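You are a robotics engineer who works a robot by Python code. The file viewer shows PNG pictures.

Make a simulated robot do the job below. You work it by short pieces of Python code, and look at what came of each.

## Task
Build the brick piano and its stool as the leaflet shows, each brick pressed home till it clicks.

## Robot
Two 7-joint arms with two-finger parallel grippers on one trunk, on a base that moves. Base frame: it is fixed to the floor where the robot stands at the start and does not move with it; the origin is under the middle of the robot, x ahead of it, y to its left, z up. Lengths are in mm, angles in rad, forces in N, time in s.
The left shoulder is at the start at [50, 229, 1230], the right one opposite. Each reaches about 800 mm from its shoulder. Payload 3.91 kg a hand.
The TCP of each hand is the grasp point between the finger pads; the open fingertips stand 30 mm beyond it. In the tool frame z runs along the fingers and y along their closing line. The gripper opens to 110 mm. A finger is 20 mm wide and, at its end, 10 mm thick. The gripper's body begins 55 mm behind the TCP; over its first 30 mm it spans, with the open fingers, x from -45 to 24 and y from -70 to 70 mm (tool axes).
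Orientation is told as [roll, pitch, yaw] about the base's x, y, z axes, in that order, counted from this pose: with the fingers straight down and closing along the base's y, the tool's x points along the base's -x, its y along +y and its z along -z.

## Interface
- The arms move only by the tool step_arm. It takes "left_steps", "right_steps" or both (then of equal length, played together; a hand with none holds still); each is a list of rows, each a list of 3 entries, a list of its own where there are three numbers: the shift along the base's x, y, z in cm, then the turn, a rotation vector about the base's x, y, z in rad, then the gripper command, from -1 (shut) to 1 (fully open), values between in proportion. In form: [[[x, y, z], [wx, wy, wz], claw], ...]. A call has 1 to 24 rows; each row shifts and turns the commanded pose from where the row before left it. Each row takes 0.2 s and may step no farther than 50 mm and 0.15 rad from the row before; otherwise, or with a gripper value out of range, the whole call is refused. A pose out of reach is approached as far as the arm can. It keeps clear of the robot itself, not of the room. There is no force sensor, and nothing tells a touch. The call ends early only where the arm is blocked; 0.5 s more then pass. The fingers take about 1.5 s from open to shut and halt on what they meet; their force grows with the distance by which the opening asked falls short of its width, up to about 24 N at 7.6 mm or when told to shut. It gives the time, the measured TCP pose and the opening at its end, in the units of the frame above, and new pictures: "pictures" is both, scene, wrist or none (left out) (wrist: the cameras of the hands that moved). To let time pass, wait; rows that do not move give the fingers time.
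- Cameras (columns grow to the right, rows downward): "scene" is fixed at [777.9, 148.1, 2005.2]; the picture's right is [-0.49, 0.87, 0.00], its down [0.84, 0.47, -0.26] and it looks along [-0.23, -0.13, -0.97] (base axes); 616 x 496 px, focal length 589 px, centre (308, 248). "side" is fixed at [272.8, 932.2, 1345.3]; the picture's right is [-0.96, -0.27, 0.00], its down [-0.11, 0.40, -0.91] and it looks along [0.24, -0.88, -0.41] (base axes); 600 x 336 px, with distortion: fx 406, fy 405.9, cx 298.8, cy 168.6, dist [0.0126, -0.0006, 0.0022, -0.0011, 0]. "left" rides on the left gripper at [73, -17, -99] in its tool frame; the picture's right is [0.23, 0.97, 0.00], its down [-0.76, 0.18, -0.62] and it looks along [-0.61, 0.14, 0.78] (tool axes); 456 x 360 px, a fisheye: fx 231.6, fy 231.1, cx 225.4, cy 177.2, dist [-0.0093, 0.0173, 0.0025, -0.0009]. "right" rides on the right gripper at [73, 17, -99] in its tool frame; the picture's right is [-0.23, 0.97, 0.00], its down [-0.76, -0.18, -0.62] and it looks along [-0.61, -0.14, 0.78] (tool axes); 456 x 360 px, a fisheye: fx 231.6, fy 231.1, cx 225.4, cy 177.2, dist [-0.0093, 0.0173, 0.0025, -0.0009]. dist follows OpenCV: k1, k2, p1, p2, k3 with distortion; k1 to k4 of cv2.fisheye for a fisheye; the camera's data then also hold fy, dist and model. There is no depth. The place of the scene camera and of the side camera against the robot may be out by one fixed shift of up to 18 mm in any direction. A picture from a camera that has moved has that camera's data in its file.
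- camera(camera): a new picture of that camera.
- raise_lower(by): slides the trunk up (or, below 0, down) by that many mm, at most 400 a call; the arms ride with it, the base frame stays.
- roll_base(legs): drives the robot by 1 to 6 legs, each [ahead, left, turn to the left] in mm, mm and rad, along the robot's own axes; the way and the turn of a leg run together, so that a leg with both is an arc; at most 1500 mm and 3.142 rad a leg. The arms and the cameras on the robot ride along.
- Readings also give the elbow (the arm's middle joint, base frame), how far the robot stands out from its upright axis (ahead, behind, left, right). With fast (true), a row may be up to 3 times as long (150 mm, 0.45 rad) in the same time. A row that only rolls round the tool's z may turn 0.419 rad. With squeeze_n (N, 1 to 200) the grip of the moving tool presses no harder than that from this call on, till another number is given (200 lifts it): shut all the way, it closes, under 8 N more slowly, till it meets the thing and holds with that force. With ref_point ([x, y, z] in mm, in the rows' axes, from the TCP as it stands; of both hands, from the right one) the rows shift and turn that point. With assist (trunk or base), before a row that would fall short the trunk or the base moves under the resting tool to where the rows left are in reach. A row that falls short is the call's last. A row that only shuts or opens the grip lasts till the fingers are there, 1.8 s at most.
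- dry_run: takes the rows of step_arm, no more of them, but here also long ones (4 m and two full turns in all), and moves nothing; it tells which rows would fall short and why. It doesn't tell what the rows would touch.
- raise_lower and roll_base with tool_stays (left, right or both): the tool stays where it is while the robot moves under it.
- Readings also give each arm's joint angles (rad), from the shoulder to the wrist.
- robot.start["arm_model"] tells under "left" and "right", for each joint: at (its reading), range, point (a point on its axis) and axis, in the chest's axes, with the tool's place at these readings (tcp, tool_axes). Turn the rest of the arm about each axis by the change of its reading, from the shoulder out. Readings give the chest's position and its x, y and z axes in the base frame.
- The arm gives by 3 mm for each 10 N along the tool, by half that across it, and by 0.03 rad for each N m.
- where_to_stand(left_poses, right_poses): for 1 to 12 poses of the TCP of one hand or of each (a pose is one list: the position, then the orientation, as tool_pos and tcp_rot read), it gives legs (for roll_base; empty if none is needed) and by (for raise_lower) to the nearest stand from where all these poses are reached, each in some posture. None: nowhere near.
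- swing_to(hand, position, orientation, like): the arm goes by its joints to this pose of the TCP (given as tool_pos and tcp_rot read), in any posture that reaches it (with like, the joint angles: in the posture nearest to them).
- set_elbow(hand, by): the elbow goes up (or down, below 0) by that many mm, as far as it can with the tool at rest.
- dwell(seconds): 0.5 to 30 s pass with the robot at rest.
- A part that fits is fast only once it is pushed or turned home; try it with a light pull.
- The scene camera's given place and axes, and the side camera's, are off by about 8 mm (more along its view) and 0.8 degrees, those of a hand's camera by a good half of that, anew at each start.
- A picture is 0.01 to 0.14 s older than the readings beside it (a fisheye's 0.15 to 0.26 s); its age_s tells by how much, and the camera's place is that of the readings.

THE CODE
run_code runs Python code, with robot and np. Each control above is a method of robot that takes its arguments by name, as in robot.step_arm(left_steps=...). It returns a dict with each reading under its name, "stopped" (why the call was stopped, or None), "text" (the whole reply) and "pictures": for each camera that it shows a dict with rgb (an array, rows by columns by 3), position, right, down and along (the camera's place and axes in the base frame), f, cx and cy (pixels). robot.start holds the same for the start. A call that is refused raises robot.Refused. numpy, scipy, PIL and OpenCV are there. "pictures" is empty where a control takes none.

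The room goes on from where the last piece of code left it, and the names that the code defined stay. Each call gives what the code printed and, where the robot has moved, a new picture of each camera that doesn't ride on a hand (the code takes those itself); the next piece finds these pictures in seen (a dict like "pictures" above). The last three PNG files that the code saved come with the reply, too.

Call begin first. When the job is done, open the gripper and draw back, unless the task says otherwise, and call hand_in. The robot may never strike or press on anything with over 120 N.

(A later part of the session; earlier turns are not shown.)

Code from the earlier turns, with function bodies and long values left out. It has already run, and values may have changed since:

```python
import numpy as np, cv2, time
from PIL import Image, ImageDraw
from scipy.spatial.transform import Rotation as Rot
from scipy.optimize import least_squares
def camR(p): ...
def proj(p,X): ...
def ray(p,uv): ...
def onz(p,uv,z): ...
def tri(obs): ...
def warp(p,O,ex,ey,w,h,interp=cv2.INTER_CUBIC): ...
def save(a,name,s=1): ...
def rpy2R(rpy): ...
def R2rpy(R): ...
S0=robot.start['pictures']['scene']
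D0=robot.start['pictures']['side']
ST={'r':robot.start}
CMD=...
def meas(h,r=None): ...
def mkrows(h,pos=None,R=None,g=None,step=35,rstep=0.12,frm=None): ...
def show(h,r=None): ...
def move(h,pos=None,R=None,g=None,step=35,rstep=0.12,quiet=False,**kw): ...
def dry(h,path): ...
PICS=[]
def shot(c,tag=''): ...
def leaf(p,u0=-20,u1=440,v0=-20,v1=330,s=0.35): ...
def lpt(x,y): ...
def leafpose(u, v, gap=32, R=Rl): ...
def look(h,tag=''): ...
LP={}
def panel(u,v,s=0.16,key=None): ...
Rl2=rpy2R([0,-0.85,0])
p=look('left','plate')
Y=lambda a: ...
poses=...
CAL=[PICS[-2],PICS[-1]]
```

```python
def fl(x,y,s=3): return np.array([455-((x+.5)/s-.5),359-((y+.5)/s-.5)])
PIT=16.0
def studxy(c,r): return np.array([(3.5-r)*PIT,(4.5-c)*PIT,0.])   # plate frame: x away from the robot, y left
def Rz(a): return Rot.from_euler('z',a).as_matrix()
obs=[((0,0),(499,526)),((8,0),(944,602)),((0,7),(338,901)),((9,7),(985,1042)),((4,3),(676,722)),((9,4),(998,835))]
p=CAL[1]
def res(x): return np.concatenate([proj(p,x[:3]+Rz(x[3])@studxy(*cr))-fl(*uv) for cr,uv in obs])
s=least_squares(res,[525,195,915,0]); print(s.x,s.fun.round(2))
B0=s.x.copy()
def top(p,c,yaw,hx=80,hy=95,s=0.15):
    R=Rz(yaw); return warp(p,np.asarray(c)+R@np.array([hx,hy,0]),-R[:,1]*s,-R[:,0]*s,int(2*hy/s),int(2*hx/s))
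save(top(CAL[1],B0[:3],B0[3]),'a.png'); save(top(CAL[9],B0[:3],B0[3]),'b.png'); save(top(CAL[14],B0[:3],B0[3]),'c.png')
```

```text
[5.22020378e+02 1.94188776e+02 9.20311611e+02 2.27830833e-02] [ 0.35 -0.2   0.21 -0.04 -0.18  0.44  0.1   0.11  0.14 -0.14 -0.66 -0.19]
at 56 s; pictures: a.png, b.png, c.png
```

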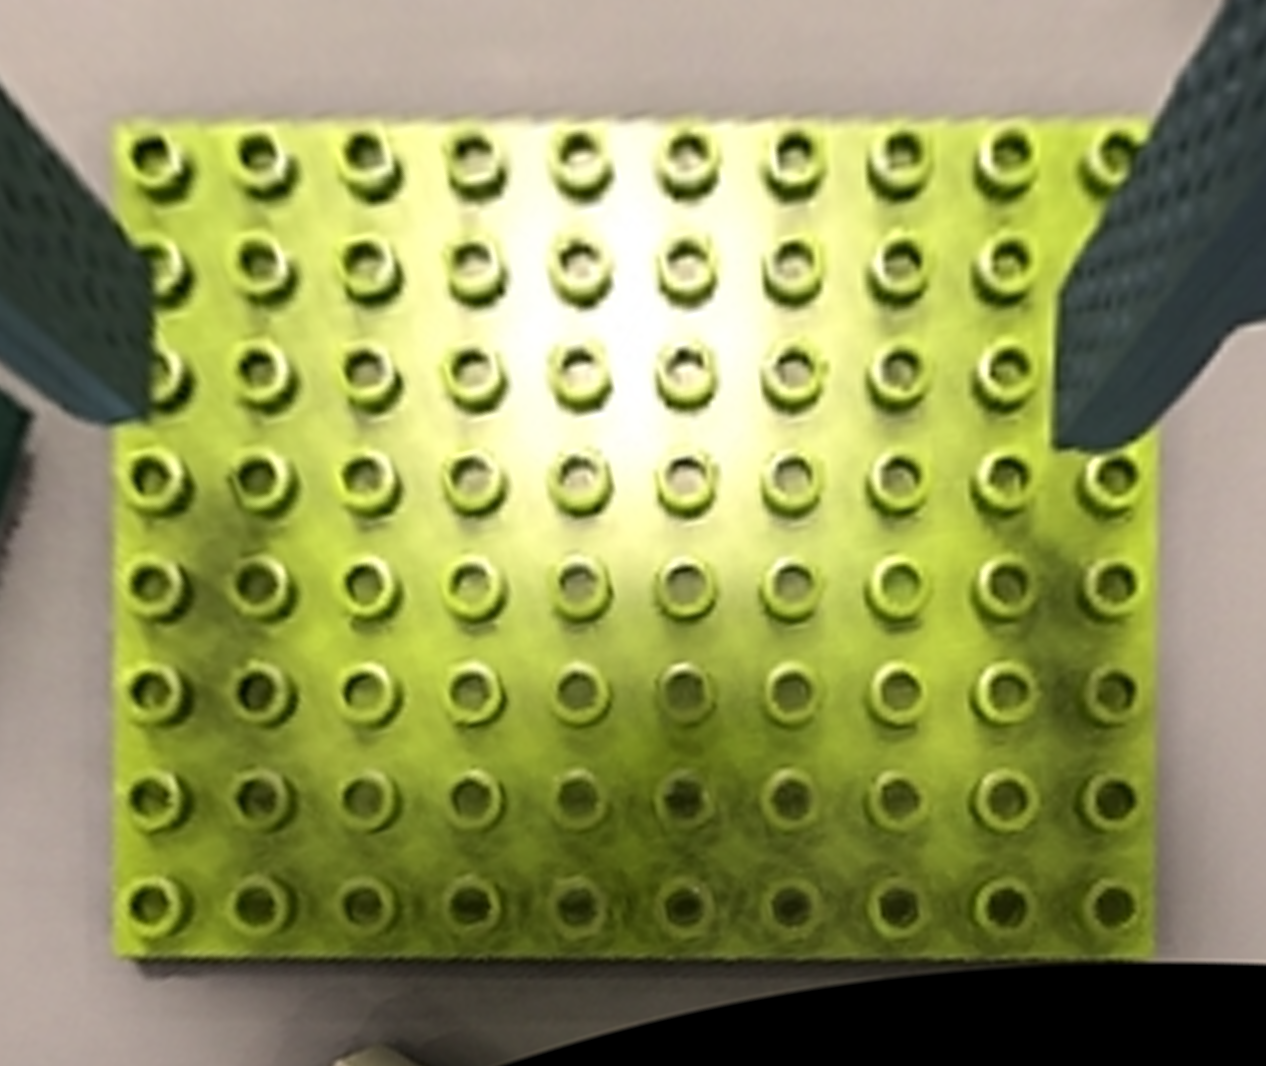

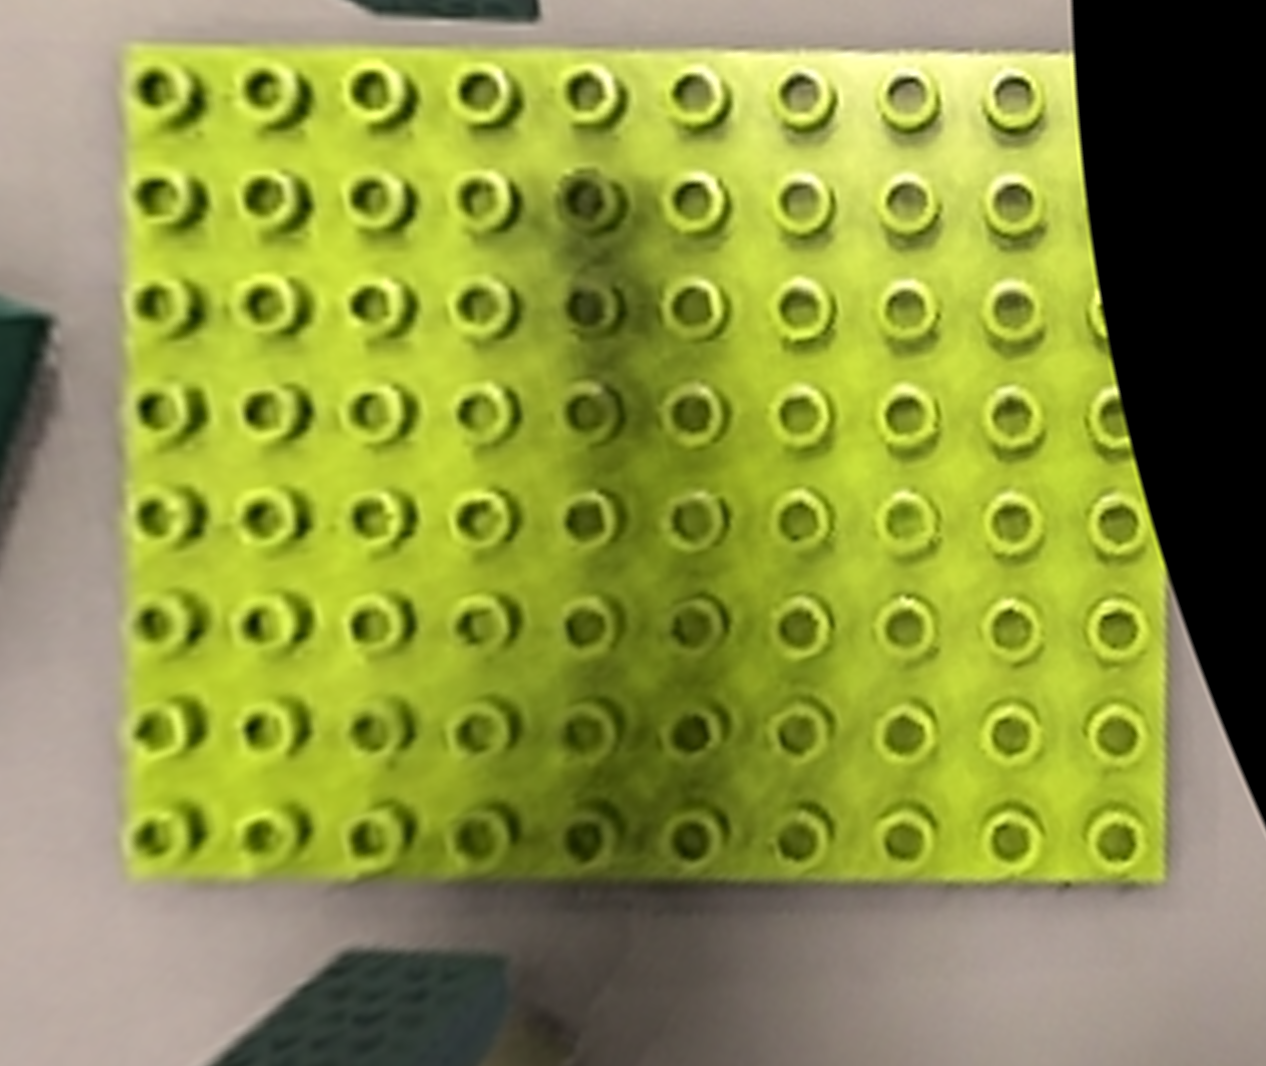

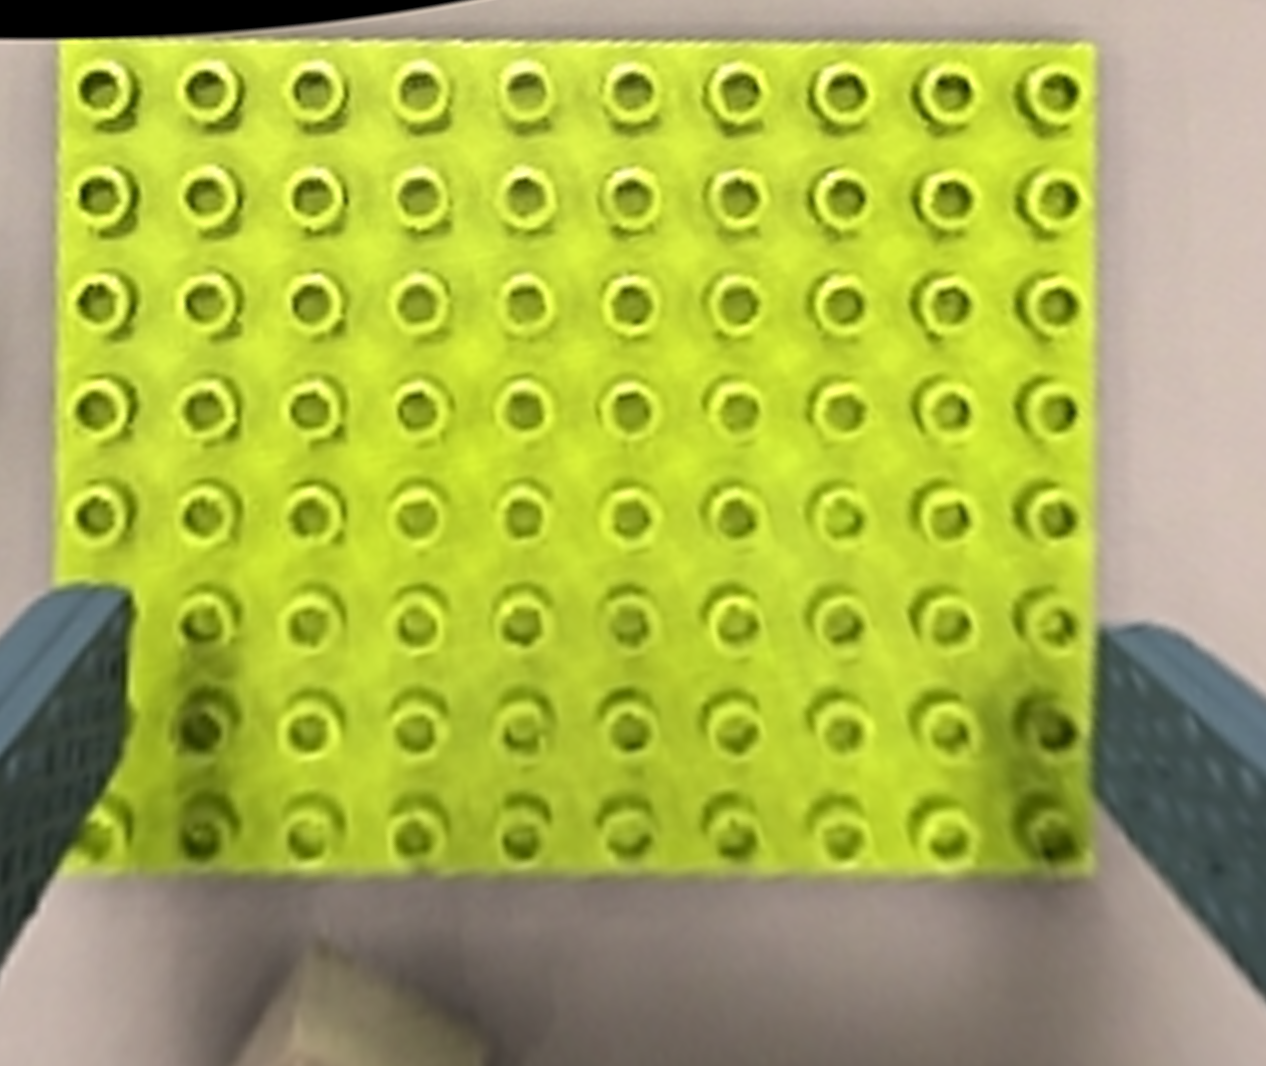

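```python
lib3=r'''
from scipy import ndimage as ndi
NOM={'left':(np.array([73,-17,-99.]),None),'right':(np.array([73,17,-99.]),None)}
def nominal(p):
    return p['R'].T@(p['position']-p['tcp']), camR(p)@p['R']   # cam pos in tool, rows = cam axes in tool
def withpose(p,tcp,R,ext):
    q=dict(p); q['position']=tcp+R@ext[0]; A=ext[1]@R.T; q['right'],q['down'],q['along']=A; q['tcp']=tcp; q['R']=R; return q
def gray(p):
    if 'gray' not in p:
        g=p['rgb'].astype(np.float32); p['gray']=np.log(g@np.array([0.3,0.5,0.2],np.float32)+8)
    return p['gray']
def sampleg(p,X,img=None):
    uv=proj(p,X).astype(np.float32); img=gray(p) if img is None else img
    return cv2.remap(img,uv[...,0],uv[...,1],cv2.INTER_CUBIC,borderMode=cv2.BORDER_REPLICATE)
def ringmap(G,s,rr=3.7,din=1.5,dout=1.5,sat=0.12,wout=0.6):
    G=cv2.GaussianBlur(G,(0,0),0.25/s); h,w=G.shape; out=np.zeros_like(G); n=24
    def sh(dx,dy): return cv2.warpAffine(G,np.float32([[1,0,dx],[0,1,dy]]),(w,h),flags=cv2.INTER_LINEAR|cv2.WARP_INVERSE_MAP,borderMode=cv2.BORDER_REPLICATE)
    for a in np.arange(n)*2*np.pi/n:
        c,sn=np.cos(a)/s,np.sin(a)/s
        m=sh(rr*c,rr*sn)
        out+=np.tanh((m-sh((rr-din)*c,(rr-din)*sn))/sat)+wout*np.tanh((m-sh((rr+dout)*c,(rr+dout)*sn))/sat)
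    return out/n/(1+wout)
def findstuds(p,O,R,pts,search=2.5,s=0.25,sat=0.12):
    # pts: (n,3) stud top centres in the frame (O,R), all at one height; returns found positions in that frame, pixels, scores
    pts=np.asarray(pts,float); m=search+7; lo=pts[:,:2].min(0)-m; hi=pts[:,:2].max(0)+m
    xs=np.arange(lo[0],hi[0],s); ys=np.arange(lo[1],hi[1],s)
    gx,gy=np.meshgrid(xs,ys); X=O+np.stack([gx,gy,np.full_like(gx,pts[0,2])],-1)@R.T
    M=cv2.GaussianBlur(ringmap(sampleg(p,X),s,sat=sat),(0,0),0.3/s); k=int(search/s); F=[];S=[]
    for q in pts:
        j=int(round((q[0]-lo[0])/s)); i=int(round((q[1]-lo[1])/s)); W=M[i-k:i+k+1,j-k:j+k+1]
        a,b=np.unravel_index(W.argmax(),W.shape); sc=W[a,b]
        if a in(0,2*k) or b in(0,2*k): F.append(q); S.append(0); continue
        da=0.5*(W[a-1,b]-W[a+1,b])/(W[a-1,b]-2*sc+W[a+1,b]-1e-9); db=0.5*(W[a,b-1]-W[a,b+1])/(W[a,b-1]-2*sc+W[a,b+1]-1e-9)
        F.append([lo[0]+(j-k+b+db)*s,lo[1]+(i-k+a+da)*s,q[2]]); S.append(sc)
    F=np.array(F); uv=proj(p,O+F@R.T); S=np.array(S)
    S[(uv[:,0]<8)|(uv[:,0]>447)|(uv[:,1]<8)|(uv[:,1]>225)|(np.hypot(uv[:,0]-225,uv[:,1]-177)>240)]=0
    return F,uv,S
'''
open('lib3.py','w').write(lib3); exec(lib3)
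n=[nominal(p) for p in CAL]
print(np.mean([a[0] for a in n],0),np.std([a[0] for a in n],0)); print(np.mean([a[1] for a in n],0).round(4),np.std([a[1] for a in n],0).round(4))
u,_,vt=np.linalg.svd(np.mean([a[1] for a in n],0)); EXT0=(np.mean([a[0] for a in n],0),u@vt)
STUDS=np.array([studxy(c,r) for r in range(8) for c in range(10)])
ext=(EXT0[0]+[-5.5,4,0],EXT0[1]); B=B0+[5.5,4,0,-0.005]
def mkext(x): return (EXT0[0]+x[:3],EXT0[1]@Rot.from_rotvec(x[3:6]).as_matrix().T)
xe=np.array([-5.5,4,0,0,0,0.])
for it in range(3):
    DET=[]
    for p in CAL:
        q=withpose(p,p['tcp'],p['R'],ext); F,uv,S=findstuds(q,B[:3],Rz(B[3]),STUDS,search=[5,3,2.5][it]); ok=S>0.35
        DET.append((ok,uv))
    def res(x):
        e=mkext(x); return np.concatenate([(proj(withpose(p,p['tcp'],p['R'],e),x[6:9]+STUDS[ok]@Rz(x[9]).T)-uv[ok]).ravel() for p,(ok,uv) in zip(CAL,DET)])
    s=least_squares(res,np.r_[xe,B],loss='soft_l1',x_scale=[1,1,1,.01,.01,.01,1,1,1,.01]); xe=s.x[:6]; B=s.x[6:]; ext=mkext(xe)
    print(s.x.round(4),np.std(s.fun),[int(d[0].sum()) for d in DET])
# free pose per picture
for p,(ok,uv) in zip(CAL,DET):
    def res(x): return (proj(withpose(p,p['tcp']+x[:3],Rot.from_rotvec(x[3:]).as_matrix()@p['R'],ext),B[:3]+STUDS[ok]@Rz(B[3]).T)-uv[ok]).ravel()
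    s=least_squares(res,np.zeros(6),loss='soft_l1',f_scale=0.3,x_scale=[1,1,1,.01,.01,.01])
    print(p['id'],'vis-meas',s.x[:3].round(2),(s.x[3:]*1000).round(1),'vis-cmd',(s.x[:3]+p['tcp']-p['cmd'][0]).round(2),'rms',np.std(s.fun).round(2))
```

```text
[ 73.46601813 -17.07545696 -97.70283752] [0.82695907 0.93527734 1.24871814]
[[ 2.276e-01  9.737e-01 -3.000e-04]
 [-7.616e-01  1.779e-01 -6.231e-01]
 [-6.067e-01  1.420e-01  7.821e-01]] [[0.0011 0.0003 0.0012]
 [0.0008 0.001  0.001 ]
 [0.001  0.0012 0.0008]]
[-5.251500e+00  3.076400e+00  3.023000e+00 -9.000000e-03  4.100000e-03
  3.800000e-03  5.275823e+02  1.988421e+02  9.186905e+02  1.420000e-02] 0.8624529672591581 [80, 79, 78, 80, 78, 79, 67, 79, 76, 75, 75, 63, 72, 77, 78, 79, 76]
[-5.270500e+00  2.994900e+00  3.054600e+00 -9.500000e-03  4.200000e-03
  4.000000e-03  5.275886e+02  1.988377e+02  9.187169e+02  1.390000e-02] 0.7977215675857403 [80, 79, 78, 80, 76, 80, 67, 79, 76, 75, 75, 63, 72, 76, 78, 79, 76]
[-5.282800e+00  3.008000e+00  3.057800e+00 -9.500000e-03  4.200000e-03
  4.100000e-03  5.275862e+02  1.988390e+02  9.187017e+02  1.390000e-02] 0.7910994474975559 [80, 79, 78, 80, 76, 78, 67, 79, 76, 75, 75, 63, 72, 76, 78, 79, 76]
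15 vis-meas [-0.82  1.01  0.27] [-0.5  1.4 -0.8] vis-cmd [-0.52  0.91 -1.33] rms 0.11
16 vis-meas [-0.04  0.44 -0.15] [1.1 0.3 0. ] vis-cmd [-0.44  1.14 -1.65] rms 0.19
17 vis-meas [0.34 0.86 0.15] [-5.6  4.1 -1.3] vis-cmd [-0.36  1.66 -1.35] rms 0.14
18 vis-meas [ 0.68 -0.48 -1.17] [-1.2  2.8  0.9] vis-cmd [ 0.08  1.72 -0.87] rms 0.15
19 vis-meas [-0.25 -0.59 -0.57] [ 3.5 -3.1  0.3] vis-cmd [-0.25  1.01 -0.57] rms 0.26
20 vis-meas [0.85 0.13 0.49] [-5.4  6.6 -2.1] vis-cmd [-0.25  2.73 -1.41] rms 0.17
21 vis-meas [-1.13 -0.26  0.62] [-6.7 -0.5 -3. ] vis-cmd [-0.63  1.14 -0.18] rms 0.16
22 vis-meas [-0.33  0.3   0.23] [ 1.6  5.7 -0.4] vis-cmd [-0.43  1.4  -0.57] rms 0.14
23 vis-meas [0.55 0.56 1.35] [-0.6 -3.   1.1] vis-cmd [-0.55  0.86 -0.05] rms 0.3
24 vis-meas [-0.43  0.79 -0.4 ] [ 0.2 -4.   0.5] vis-cmd [-1.03  0.99 -0.2 ] rms 0.11
25 vis-meas [ 0.74  0.43 -0.08] [-0.6 -3.7 -0.3] vis-cmd [-1.36  0.73 -0.18] rms 0.09
26 vis-meas [-1.08 -0.59  0.73] [ 0.4 -5.4 -1.5] vis-cmd [-0.78  1.01  0.43] rms 0.1
27 vis-meas [-0.59 -0.49  0.69] [ 2.6 -5.7 -1.1] vis-cmd [-0.59  1.31  0.29] rms 0.13
28 vis-meas [0.99 0.24 0.44] [ 3.1 -5.4 -0. ] vis-cmd [-0.81  1.44 -0.56] rms 0.1
29 vis-meas [ 0.19 -0.85 -0.83] [ 4.9  0.1 -2.3] vis-cmd [-1.31  1.75  0.07] rms 0.14
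30 vis-meas [-0.61 -0.39  0.01] [ 2.6 -0.8 -2.7] vis-cmd [-0.51  1.81 -0.29] rms 0.09
31 vis-meas [-0.55 -1.46 -0.23] [ 1.3 -0.4  1.6] vis-cmd [-0.75  1.34 -0.33] rms 0.08
at 56 s; pictures: none, as the robot has not moved
```

```python
def bundle(CAL,DET,xe,B,freepitch=True):
    n=len(CAL)
    def res(x):
        e=mkext(x); out=[]; sc=x[10] if freepitch else 1
        Xw=x[6:9]+(STUDS*sc)@Rz(x[9]).T
        for i,(p,(ok,uv)) in enumerate(zip(CAL,DET)):
            d=x[14+6*i:20+6*i]
            r=(proj(withpose(p,p['tcp']+d[:3],Rot.from_rotvec(d[3:]).as_matrix()@p['R'],e),Xw[ok])-uv[ok]).ravel()/0.2
            out.append(np.sign(r)*np.sqrt(2*(np.sqrt(1+r*r)-1))*0.5)
            out.append(d[:3]/0.7); out.append(d[3:]/0.0015); out.append((p['tcp']+d[:3]-p['cmd'][0]-x[11:14])/0.5)
        out.append([(x[10]-1)*(0.01 if freepitch else 100)])
        return np.concatenate(out)
    x0=np.r_[xe,B,1,0,0,0,np.zeros(6*n)]
    s=least_squares(res,x0,x_scale=np.r_[1,1,1,.01,.01,.01,1,1,1,.01,.01,1,1,1,[1,1,1,.01,.01,.01]*n])
    cov=np.linalg.inv(s.jac.T@s.jac)
    print(s.x[:14].round(4)); print(np.sqrt(np.diag(cov))[:14].round(4),s.cost)
    return s
s=bundle(CAL,DET,xe,B,True)
s=bundle(CAL,DET,xe,B,False)
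for i,p in enumerate(CAL):
    d=s.x[14+6*i:20+6*i]; Rv=Rot.from_rotvec(d[3:]).as_matrix()@p['R']
    print(p['id'],'vis-meas',d[:3].round(2),(d[3:]*1000).round(1),'vis-cmd',(d[:3]+p['tcp']-p['cmd'][0]).round(2),(Rot.from_matrix(Rv@p['cmd'][1].T).as_rotvec()*1000).round(1))
```

```text
[-5.706600e+00  2.587400e+00  2.275500e+00 -6.900000e-03  5.000000e-03
 -1.000000e-02  5.277168e+02  1.988705e+02  9.195038e+02  2.840000e-02
  9.988000e-01 -5.293000e-01  1.370600e+00 -6.058000e-01]
[3.735e-01 3.034e-01 8.158e-01 8.000e-04 8.000e-04 4.000e-03 1.784e-01
 1.782e-01 8.561e-01 4.000e-03 5.800e-03 2.086e-01 2.086e-01 2.086e-01] 160.11499575098176
[-5.637500e+00  2.570700e+00  2.176000e+00 -6.900000e-03  5.000000e-03
 -1.000000e-02  5.277177e+02  1.988685e+02  9.193931e+02  2.840000e-02
  1.000000e+00 -5.293000e-01  1.370600e+00 -6.058000e-01]
[0.1764 0.293  0.6639 0.0008 0.0008 0.004  0.1783 0.178  0.6744 0.004
 0.01   0.2086 0.2086 0.2086] 160.13657306945996
15 vis-meas [-0.83  1.03  0.24] [ 0.4  0.5 -0.5] vis-cmd [-0.53  0.93 -1.36] [-2.6  1.5  1.5]
16 vis-meas [-0.04  0.52 -0.17] [ 1.  -0.1 -0.1] vis-cmd [-0.44  1.22 -1.67] [-2.   0.9  1.9]
17 vis-meas [0.05 0.58 0.16] [-0.5  0.4 -0.2] vis-cmd [-0.65  1.38 -1.34] [-2.4 -0.7 -2.2]
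18 vis-meas [ 0.49 -0.47 -1.17] [ 0.2 -0.1  0.9] vis-cmd [-0.11  1.73 -0.87] [-2.8 -0.1  0.9]
19 vis-meas [-0.26 -0.19 -0.59] [ 1.3 -0.2  0.2] vis-cmd [-0.26  1.41 -0.59] [-0.7 -0.2  2.2]
20 vis-meas [ 0.67 -0.42  0.55] [-0.3  0.2 -0.4] vis-cmd [-0.43  2.18 -1.35] [-5.3 -0.8  0.6]
21 vis-meas [-0.78 -0.2   0.49] [ 0.  -0.2 -0.9] vis-cmd [-0.28  1.2  -0.31] [-0.9  3.8 -4.2]
22 vis-meas [-0.82  0.12  0.13] [ 0.1  1.1 -0.2] vis-cmd [-0.92  1.22 -0.67] [-1.8 -0.9  0.2]
23 vis-meas [0.79 0.55 1.21] [ 0.3 -0.8  1.2] vis-cmd [-0.31  0.85 -0.19] [1.7 0.7 2.2]
24 vis-meas [-0.11  0.78 -0.5 ] [ 0.4 -0.3  0.9] vis-cmd [-0.71  0.98 -0.3 ] [ 2.4 -0.3  1.1]
25 vis-meas [ 1.04  0.44 -0.23] [-0.4 -0.1  0.2] vis-cmd [-1.06  0.74 -0.33] [ 1.6 -0.1  0.4]
26 vis-meas [-0.96 -0.3   0.56] [0.4 0.6 0.2] vis-cmd [-0.66  1.3   0.26] [ 1.4 -2.2 -0.5]
27 vis-meas [-0.35 -0.51  0.41] [-0.1 -0.4 -0.1] vis-cmd [-0.35  1.29  0.01] [-0.1  0.6 -1.9]
28 vis-meas [1.41 0.37 0.31] [ 0.8 -1.   0.6] vis-cmd [-0.39  1.57 -0.69] [-0.6  0.4 -0.4]
29 vis-meas [ 0.39 -0.61 -0.96] [ 0.5  0.3 -1.2] vis-cmd [-1.11  1.99 -0.06] [-1.5 -0.7 -2.8]
30 vis-meas [-0.37 -0.36 -0.11] [ 0.1 -0.1 -1.8] vis-cmd [-0.27  1.84 -0.41] [-1.9 -1.1 -3.4]
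31 vis-meas [-0.32 -1.33 -0.32] [-0.5 -0.1  1.4] vis-cmd [-0.52  1.47 -0.42] [-1.8  2.8 -2.5]
at 56 s; pictures: none, as the robot has not moved
```

```python
xe=s.x[:6].copy(); B=s.x[6:10].copy(); EXT={'left':mkext(xe)}; OFF={'left':s.x[11:14].copy(),'right':np.zeros(3)}
move('left',[520,120,1010],Y(np.pi/2)); move('left',[490,20,1000],Y(0))
FP=[]
for g in (1,0.2,-0.42,-1):
    move('left',g=g); FP.append(look('left','fing'))
def toolcam(p,ext=None): return withpose(p,np.zeros(3),np.eye(3),ext or EXT[p['cam']])
def overlay(p,segs,box=None,s=6,flip=True,col=(255,0,0),pts=None):
    x0,y0,x1,y1=box or (0,0,456,230)
    im=Image.fromarray(p['rgb'][y0:y1,x0:x1]).resize(((x1-x0)*s,(y1-y0)*s),Image.BICUBIC); d=ImageDraw.Draw(im)
    for sg in segs:
        uv=(proj(p,sg)-[x0,y0]+.5)*s-.5; d.line([tuple(a) for a in uv],fill=col,width=1)
    if pts is not None:
        for a in (np.asarray(pts)-[x0,y0]+.5)*s-.5: d.ellipse([a[0]-1,a[1]-1,a[0]+1,a[1]+1],fill=(0,0,255))
    a=np.array(im); return a[::-1,::-1] if flip else a
def seg(a,b,n=8): return np.linspace(a,b,n)
def fingersegs(w):
    S=[]
    for sg in (1,-1):
        y=sg*w/2; y2=sg*(w/2+10)
        S+=[seg([10,y,-20],[10,y,30]),seg([-10,y,-20],[-10,y,30]),seg([10,y,30],[-10,y,30]),seg([10,y,30],[10,y2,30]),seg([10,y2,30],[10,y2,10])]
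    return S
print([p['w'] for p in FP])
save(overlay(toolcam(FP[0]),fingersegs(FP[0]['w']),(70,90,380,210),5),'a.png')
save(overlay(toolcam(FP[2]),fingersegs(FP[2]['w']),(150,100,300,210),9),'b.png')
save(overlay(toolcam(FP[3]),fingersegs(FP[3]['w']),(150,100,300,210),9),'c.png')
```

```text
left t=60.7 pos=[ 518.7  121.8 1009.8] rot=[0.0, 0.002, 1.571] w=109.7 err=[-1.3  1.8 -0.2] rerr=[-0.002 -0.     0.   ] stop=None
left t=63.9 pos=[490.5  21.1 999. ] rot=[0.0, 0.003, -0.002] w=109.7 err=[ 0.5  1.1 -1. ] rerr=[ 0.     0.003 -0.002] stop=None
left t=64.1 pos=[490.5  21.2 999. ] rot=[0.0, 0.003, 0.0] w=109.7 err=[ 0.5  1.2 -1. ] rerr=[0.    0.003 0.   ] stop=None
left t=65.6 pos=[490.5  21.4 999. ] rot=[0.0, 0.003, 0.0] w=65.8 err=[ 0.5  1.4 -1. ] rerr=[0.    0.003 0.   ] stop=None
left t=66.9 pos=[490.5  21.3 999. ] rot=[0.0, 0.003, 0.0] w=31.9 err=[ 0.5  1.3 -1. ] rerr=[0.    0.003 0.   ] stop=None
left t=68.2 pos=[490.5  21.3 999. ] rot=[0.0, 0.003, 0.0] w=0.0 err=[ 0.5  1.3 -1. ] rerr=[0.    0.003 0.   ] stop=None
[109.7, 65.8, 31.9, 0.0]
at 69 s; pictures: scene, side, a.png, b.png, c.png
```

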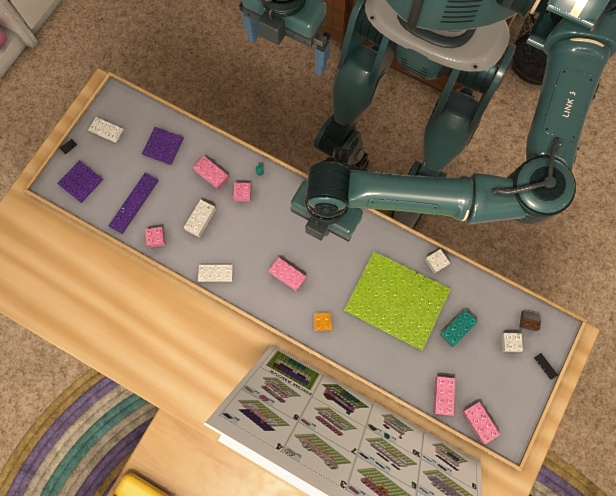

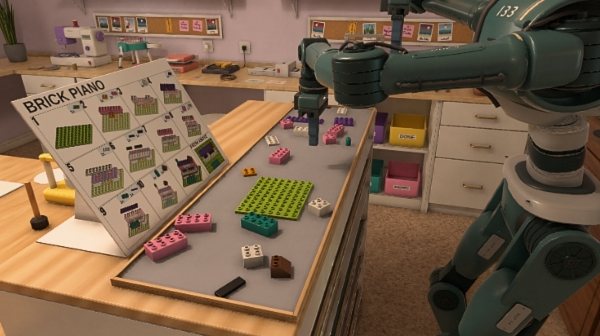

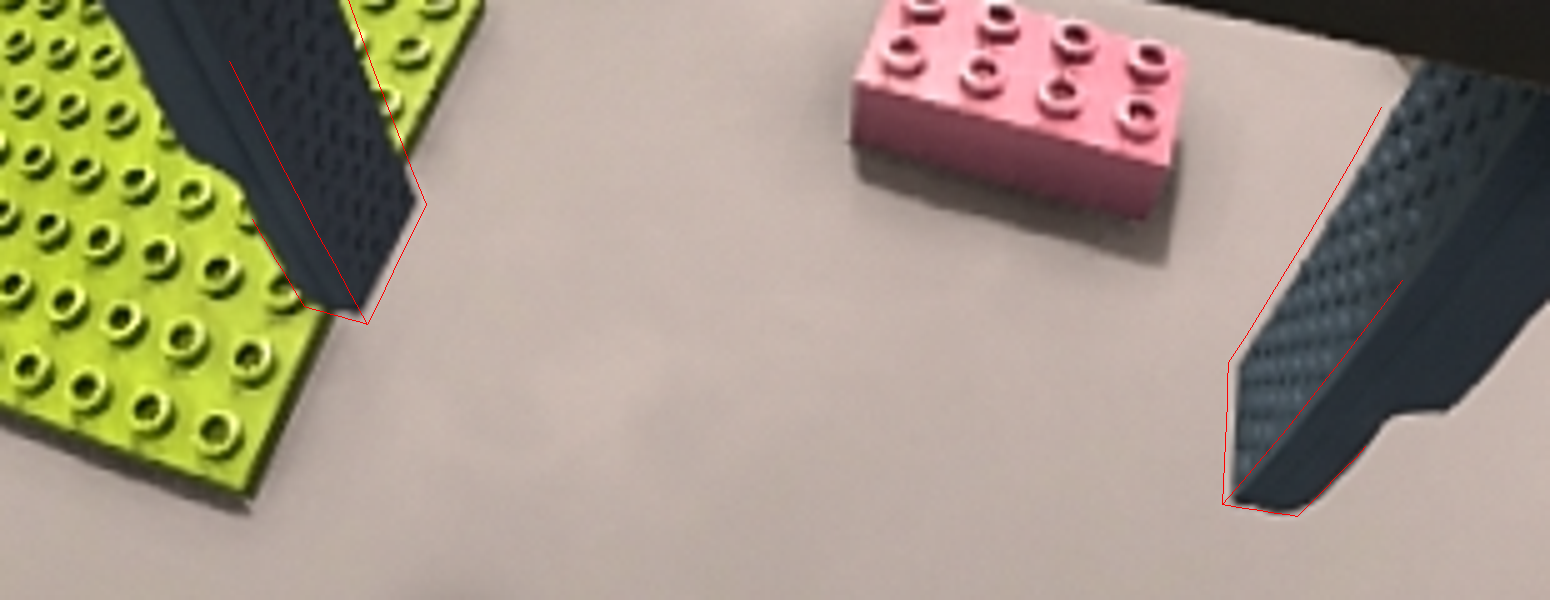

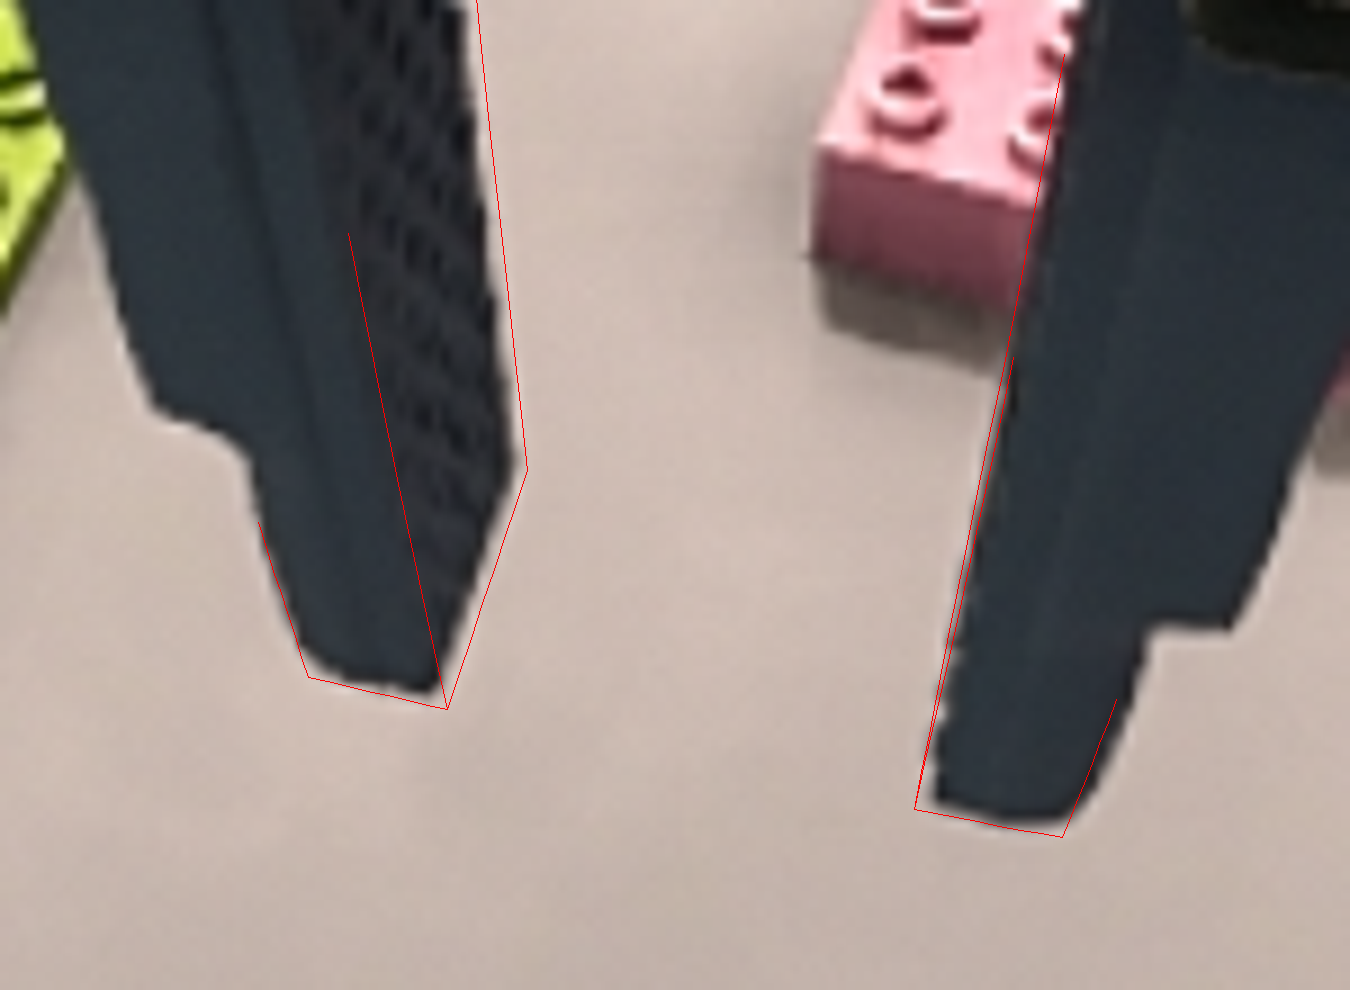

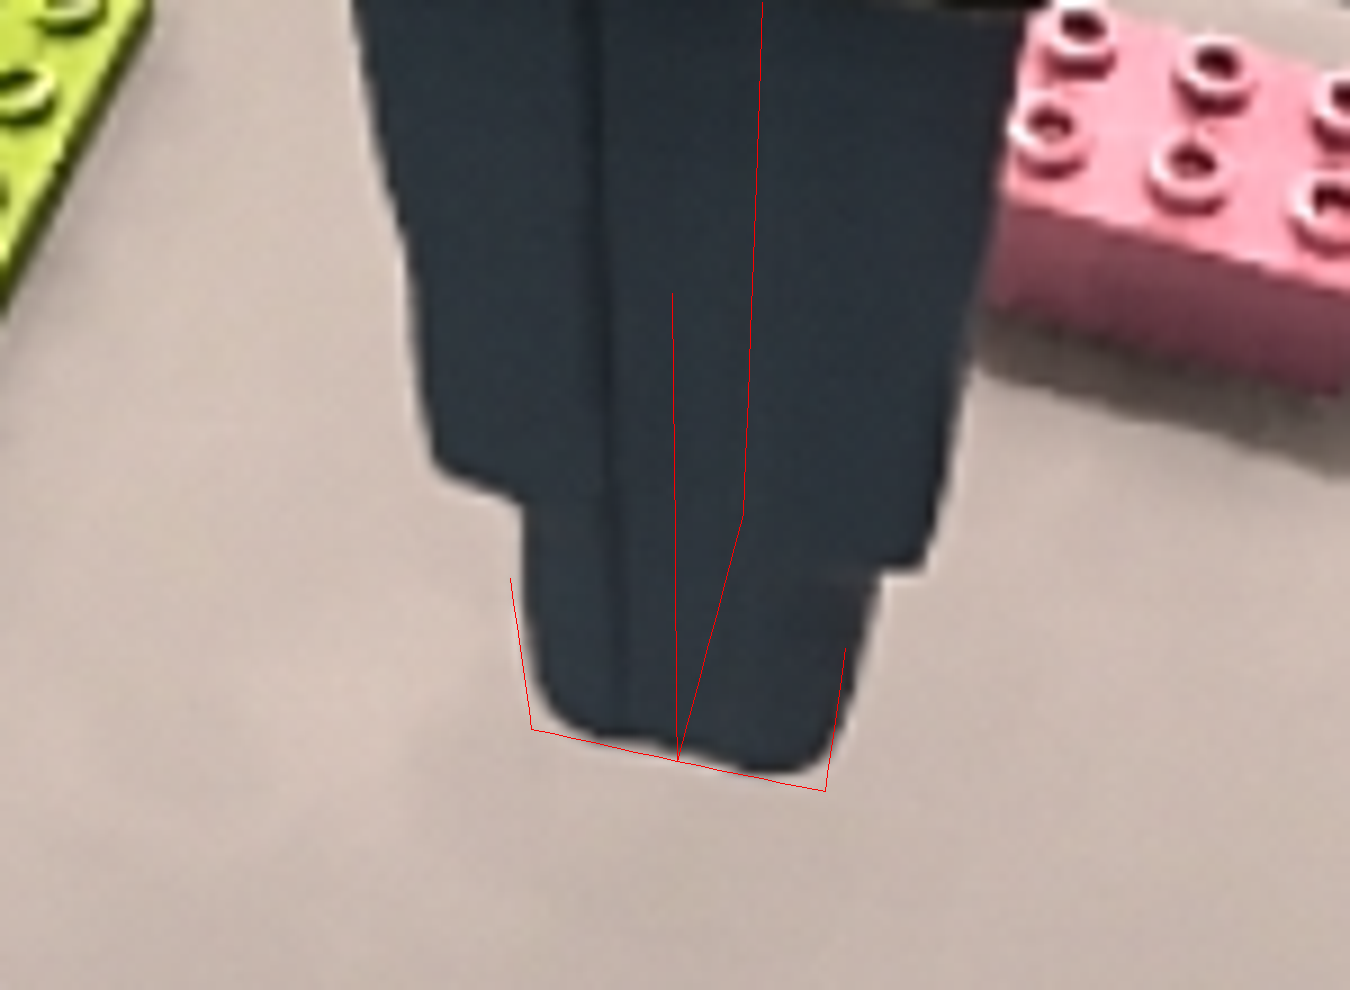

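```python
# first guesses from the scene picture (3x pixel coords of top-face centre and a point along the long axis)
def s3(x,y): return (np.array([x,y],float)+.5)/3-.5
cs=np.array([onz(S0,s3(*a),916.4) for a in [(1123,756),(1351,866),(1268,1050),(1032,931)]])
ct=np.array([B[:3]+Rz(B[3])@np.array(a) for a in [(-64,-80,0),(-64,80,0),(64,80,0),(64,-80,0)]])
print((ct-cs).round(1)); SH=(ct-cs).mean(0)*[1,1,0]
G={'pinkA':((861,826),(898,848),4,2,19.2,),'pinkB':((1335,1186),(1333,1230),4,2,19.2),'pinkC':((1446,1271),(1472,1312),4,2,19.2),'pinkD':((628,517),(664,545),4,2,19.2),
'orange':((968,967),(995,966),2,2,6.4),'white1':((1314,786),(1335,770),2,2,19.2),'white2':((1540,1027),(1567,1027),2,2,19.2),
'purpA':((488,437),(532,453),4,4,6.4),'purpB':((240,545),(274,573),4,4,6.4),'wplA':((646,820),(697,820),4,2,6.4),'wplB':((316,390),(359,408),4,2,6.4),
'tile3':((1638,1100),(1660,1131),3,1,6.4),'tile2':((204,440),(222,428),2,1,6.4),'pink1':((726,578),(751,578),2,2,19.2),'pink2':((464,712),(489,709),2,2,19.2),
'wbrick':((597,656),(620,613),4,2,19.2),'teal':((1377,986),(1412,950),4,2,19.2),'long':((401,610),(453,529),8,2,6.4),'round':((778,511),(790,511),1,1,19.2),'slope':((1592,962),(1596,935),2,2,19.2)}
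PARTS={}
for k,(a,b,nx,ny,h) in G.items():
    A=onz(S0,s3(*a),910+h)+SH; Bq=onz(S0,s3(*b),910+h)+SH
    PARTS[k]=dict(name=k,nx=nx,ny=ny,h=h,studs=not k.startswith('tile'),pos=np.array([A[0],A[1],910.]),R=Rz(np.arctan2(*(Bq-A)[1::-1])))
    print(k,A.round(),round(np.arctan2(*(Bq-A)[1::-1]),2))
move('left',g=1)
SV=[]
for P,a in [([590,20,990],0),([610,70,990],0),([650,370,990],0),([560,340,990],0),([490,420,990],0),([460,250,990],0)]:
    move('left',P,Y(a)); SV.append(look('left','survey'))
save(np.vstack([np.hstack([SV[i*2+j]['rgb'][:230][::-1,::-1] for j in range(2)]) for i in range(3)]),'a.png',2)
```

```text
[[0.8 0.4 3. ]
 [3.4 2.6 3. ]
 [3.4 0.5 3. ]
 [1.5 0.9 3. ]]
pinkA [591.  -3. 929.] 1.54
pinkB [642. 350. 929.] 0.41
pinkC [654. 427. 929.] 1.04
pinkD [ 487. -239.  929.] 1.41
orange [634.  97. 916.] 2.12
white1 [429. 232. 929.] 2.73
white2 [497. 417. 929.] 2.08
purpA [ 481. -356.  916.] 1.72
purpB [ 626. -456.  916.] 1.4
wplA [ 653. -125.  916.] 2.08
wplB [ 509. -476.  916.] 1.67
tile3 [505. 490. 916.] 1.07
tile2 [ 576. -521.  916.] 2.75
pink1 [ 492. -161.  929.] 2.08
pink2 [ 651. -260.  929.] 2.21
wbrick [ 578. -206.  929.] -3.06
teal [523. 320. 929.] 2.85
long [ 612. -338.  916.] -3.11
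round [ 435. -156.  929.] 2.08
slope [446. 428. 929.] -2.87
left t=70.3 pos=[490.5  21.3 999. ] rot=[0.0, 0.003, 0.0] w=109.7 err=[ 0.5  1.3 -1. ] rerr=[0.    0.003 0.   ] stop=None
left t=71.4 pos=[590.5  23.2 989.8] rot=[0.0, 0.005, 0.001] w=109.7 err=[ 0.5  3.2 -0.2] rerr=[-0.     0.005  0.001] stop=None
left t=72.7 pos=[612.4  73.1 990.1] rot=[-0.002, 0.001, 0.0] w=109.7 err=[2.4 3.1 0.1] rerr=[-0.002  0.001  0.   ] stop=None
left t=75.2 pos=[641.  315.3 989.6] rot=[0.0, 0.001, 0.0] w=109.7 err=[ -9.  -54.7  -0.4] rerr=[0.    0.001 0.   ] stop=None
left t=76.7 pos=[551.3 285.8 988.2] rot=[0.002, -0.002, 0.002] w=109.7 err=[ -8.7 -54.2  -1.8] rerr=[ 0.002 -0.002  0.002] stop=None
left t=78.5 pos=[480.9 364.2 988.9] rot=[-0.001, -0.004, 0.0] w=109.7 err=[ -9.1 -55.8  -1.1] rerr=[-0.001 -0.004 -0.   ] stop=None
left t=80.4 pos=[450.6 194.9 988.4] rot=[0.002, -0.003, 0.003] w=109.7 err=[ -9.4 -55.1  -1.6] rerr=[ 0.002 -0.003  0.003] stop=None
at 81 s; pictures: scene, side, a.png
```

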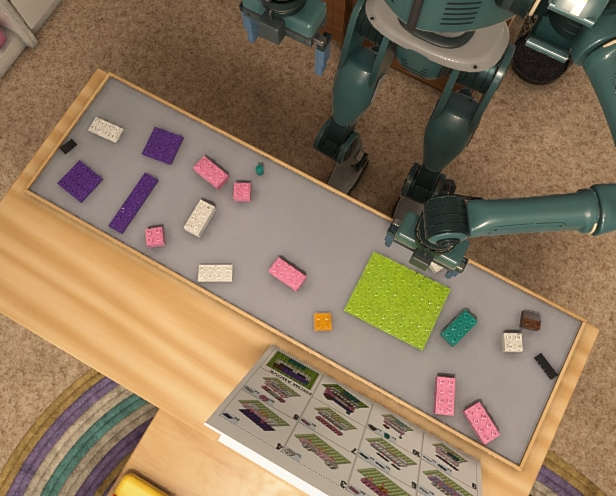

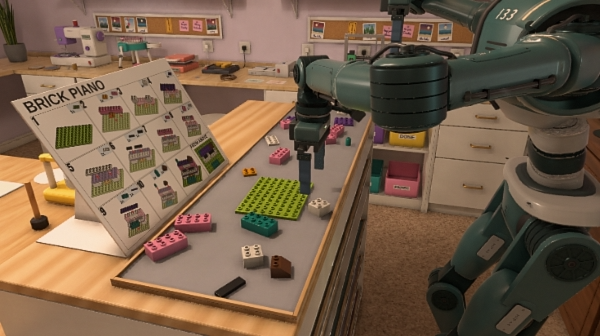

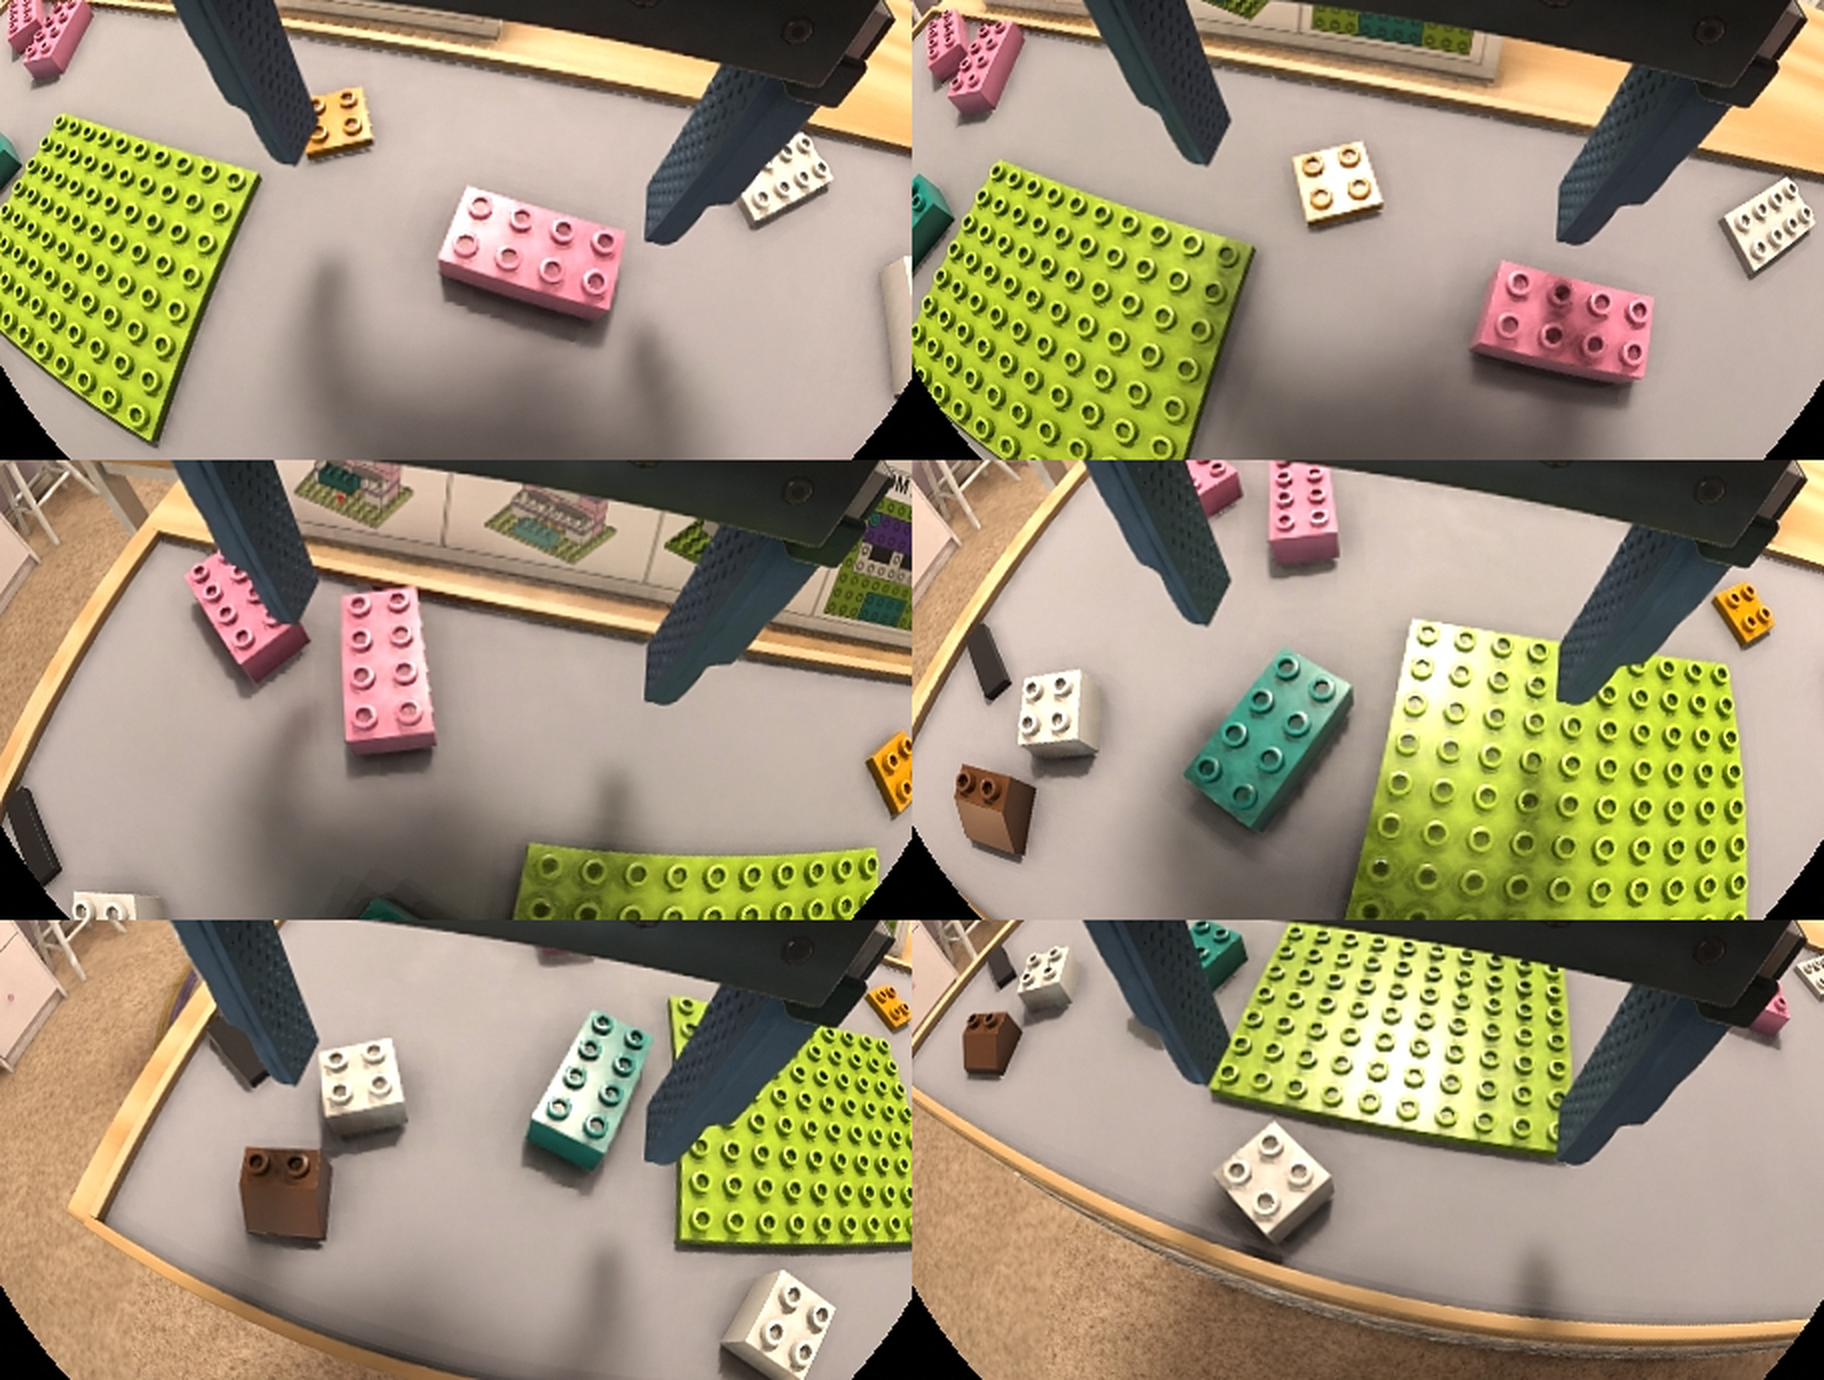

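```python
lib4=r'''
def move(h,pos=None,R=None,g=None,step=35,rstep=0.12,quiet=False,contact=False,**kw):
    rows,new=mkrows(h,pos,R,g,step,rstep)
    for i in range(0,len(rows),24):
        r=robot.step_arm(**{h+'_steps':rows[i:i+24]},**kw); ST['r']=r
        extra=[l for l in r['text'].split('\n') if not l.startswith(('time','left_','right_','left joints','right joints','trunk travel','robot x','stands out','chest'))]
        if r['stopped'] or extra:
            print('NOTE',r['stopped'],extra)
        if r['stopped']:
            p,Rm=meas(h); CMD[h]=[p-OFF[h],Rm,new[2]]; show(h); raise RuntimeError('stopped')
    CMD[h]=new
    if not quiet: show(h)
    p,Rm=meas(h)
    if not contact and (np.linalg.norm(p-OFF[h]-new[0])>6 or Rot.from_matrix(Rm@new[1].T).magnitude()>0.03):
        print(r['text']); show(h); CMD[h]=[p-OFF[h],Rm,new[2]]; raise RuntimeError('short')
    return r
'''
open('lib4.py','w').write(lib4); exec(lib4)
m=np.mean([SV[i]['tcp']-SV[i]['cmd'][0] for i in (2,3,4,5)],0)-OFF['left']; print(m)
for i in (2,3,4,5): SV[i]['cmd'][0]=SV[i]['cmd'][0]+m
CMD['left'][0]=CMD['left'][0]+m
print('toes',onz(S0,s3(1040,585),30).round(),onz(S0,s3(1240,682),30).round())
print('table edge',onz(S0,s3(1040,585),915).round(),onz(S0,s3(1795,990),905).round())
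print('knee (side view, y=100 plane)')
for uv in [(500,245),(478,270),(427,330),(503,165),(520,100)]:
    d=ray(D0,uv); print(uv,[(D0['position']+d*(yy-D0['position'][1])/d[1]).round() for yy in (100,-100)])
save(seen['side']['rgb'][:,300:],'a.png',3)
```

```text
[ -8.44572038 -56.19563949  -0.64416288]
toes [ 73. -93.  30.] [ 64. 169.  30.]
table edge [389.  15. 915.] [390. 551. 905.]
knee (side view, y=100 plane)
(500, 245) [array([ 45., 100., 824.]), array([ -10., -100.,  698.])]
(478, 270) [array([ 77., 100., 749.]), array([  30., -100.,  606.])]
(427, 330) [array([163., 100., 542.]), array([ 137., -100.,  349.])]
(503, 165) [array([  74.,  100., 1012.]), array([  27., -100.,  932.])]
(520, 100) [array([  71.,  100., 1146.]), array([  22., -100., 1098.])]
at 81 s; pictures: a.png
```

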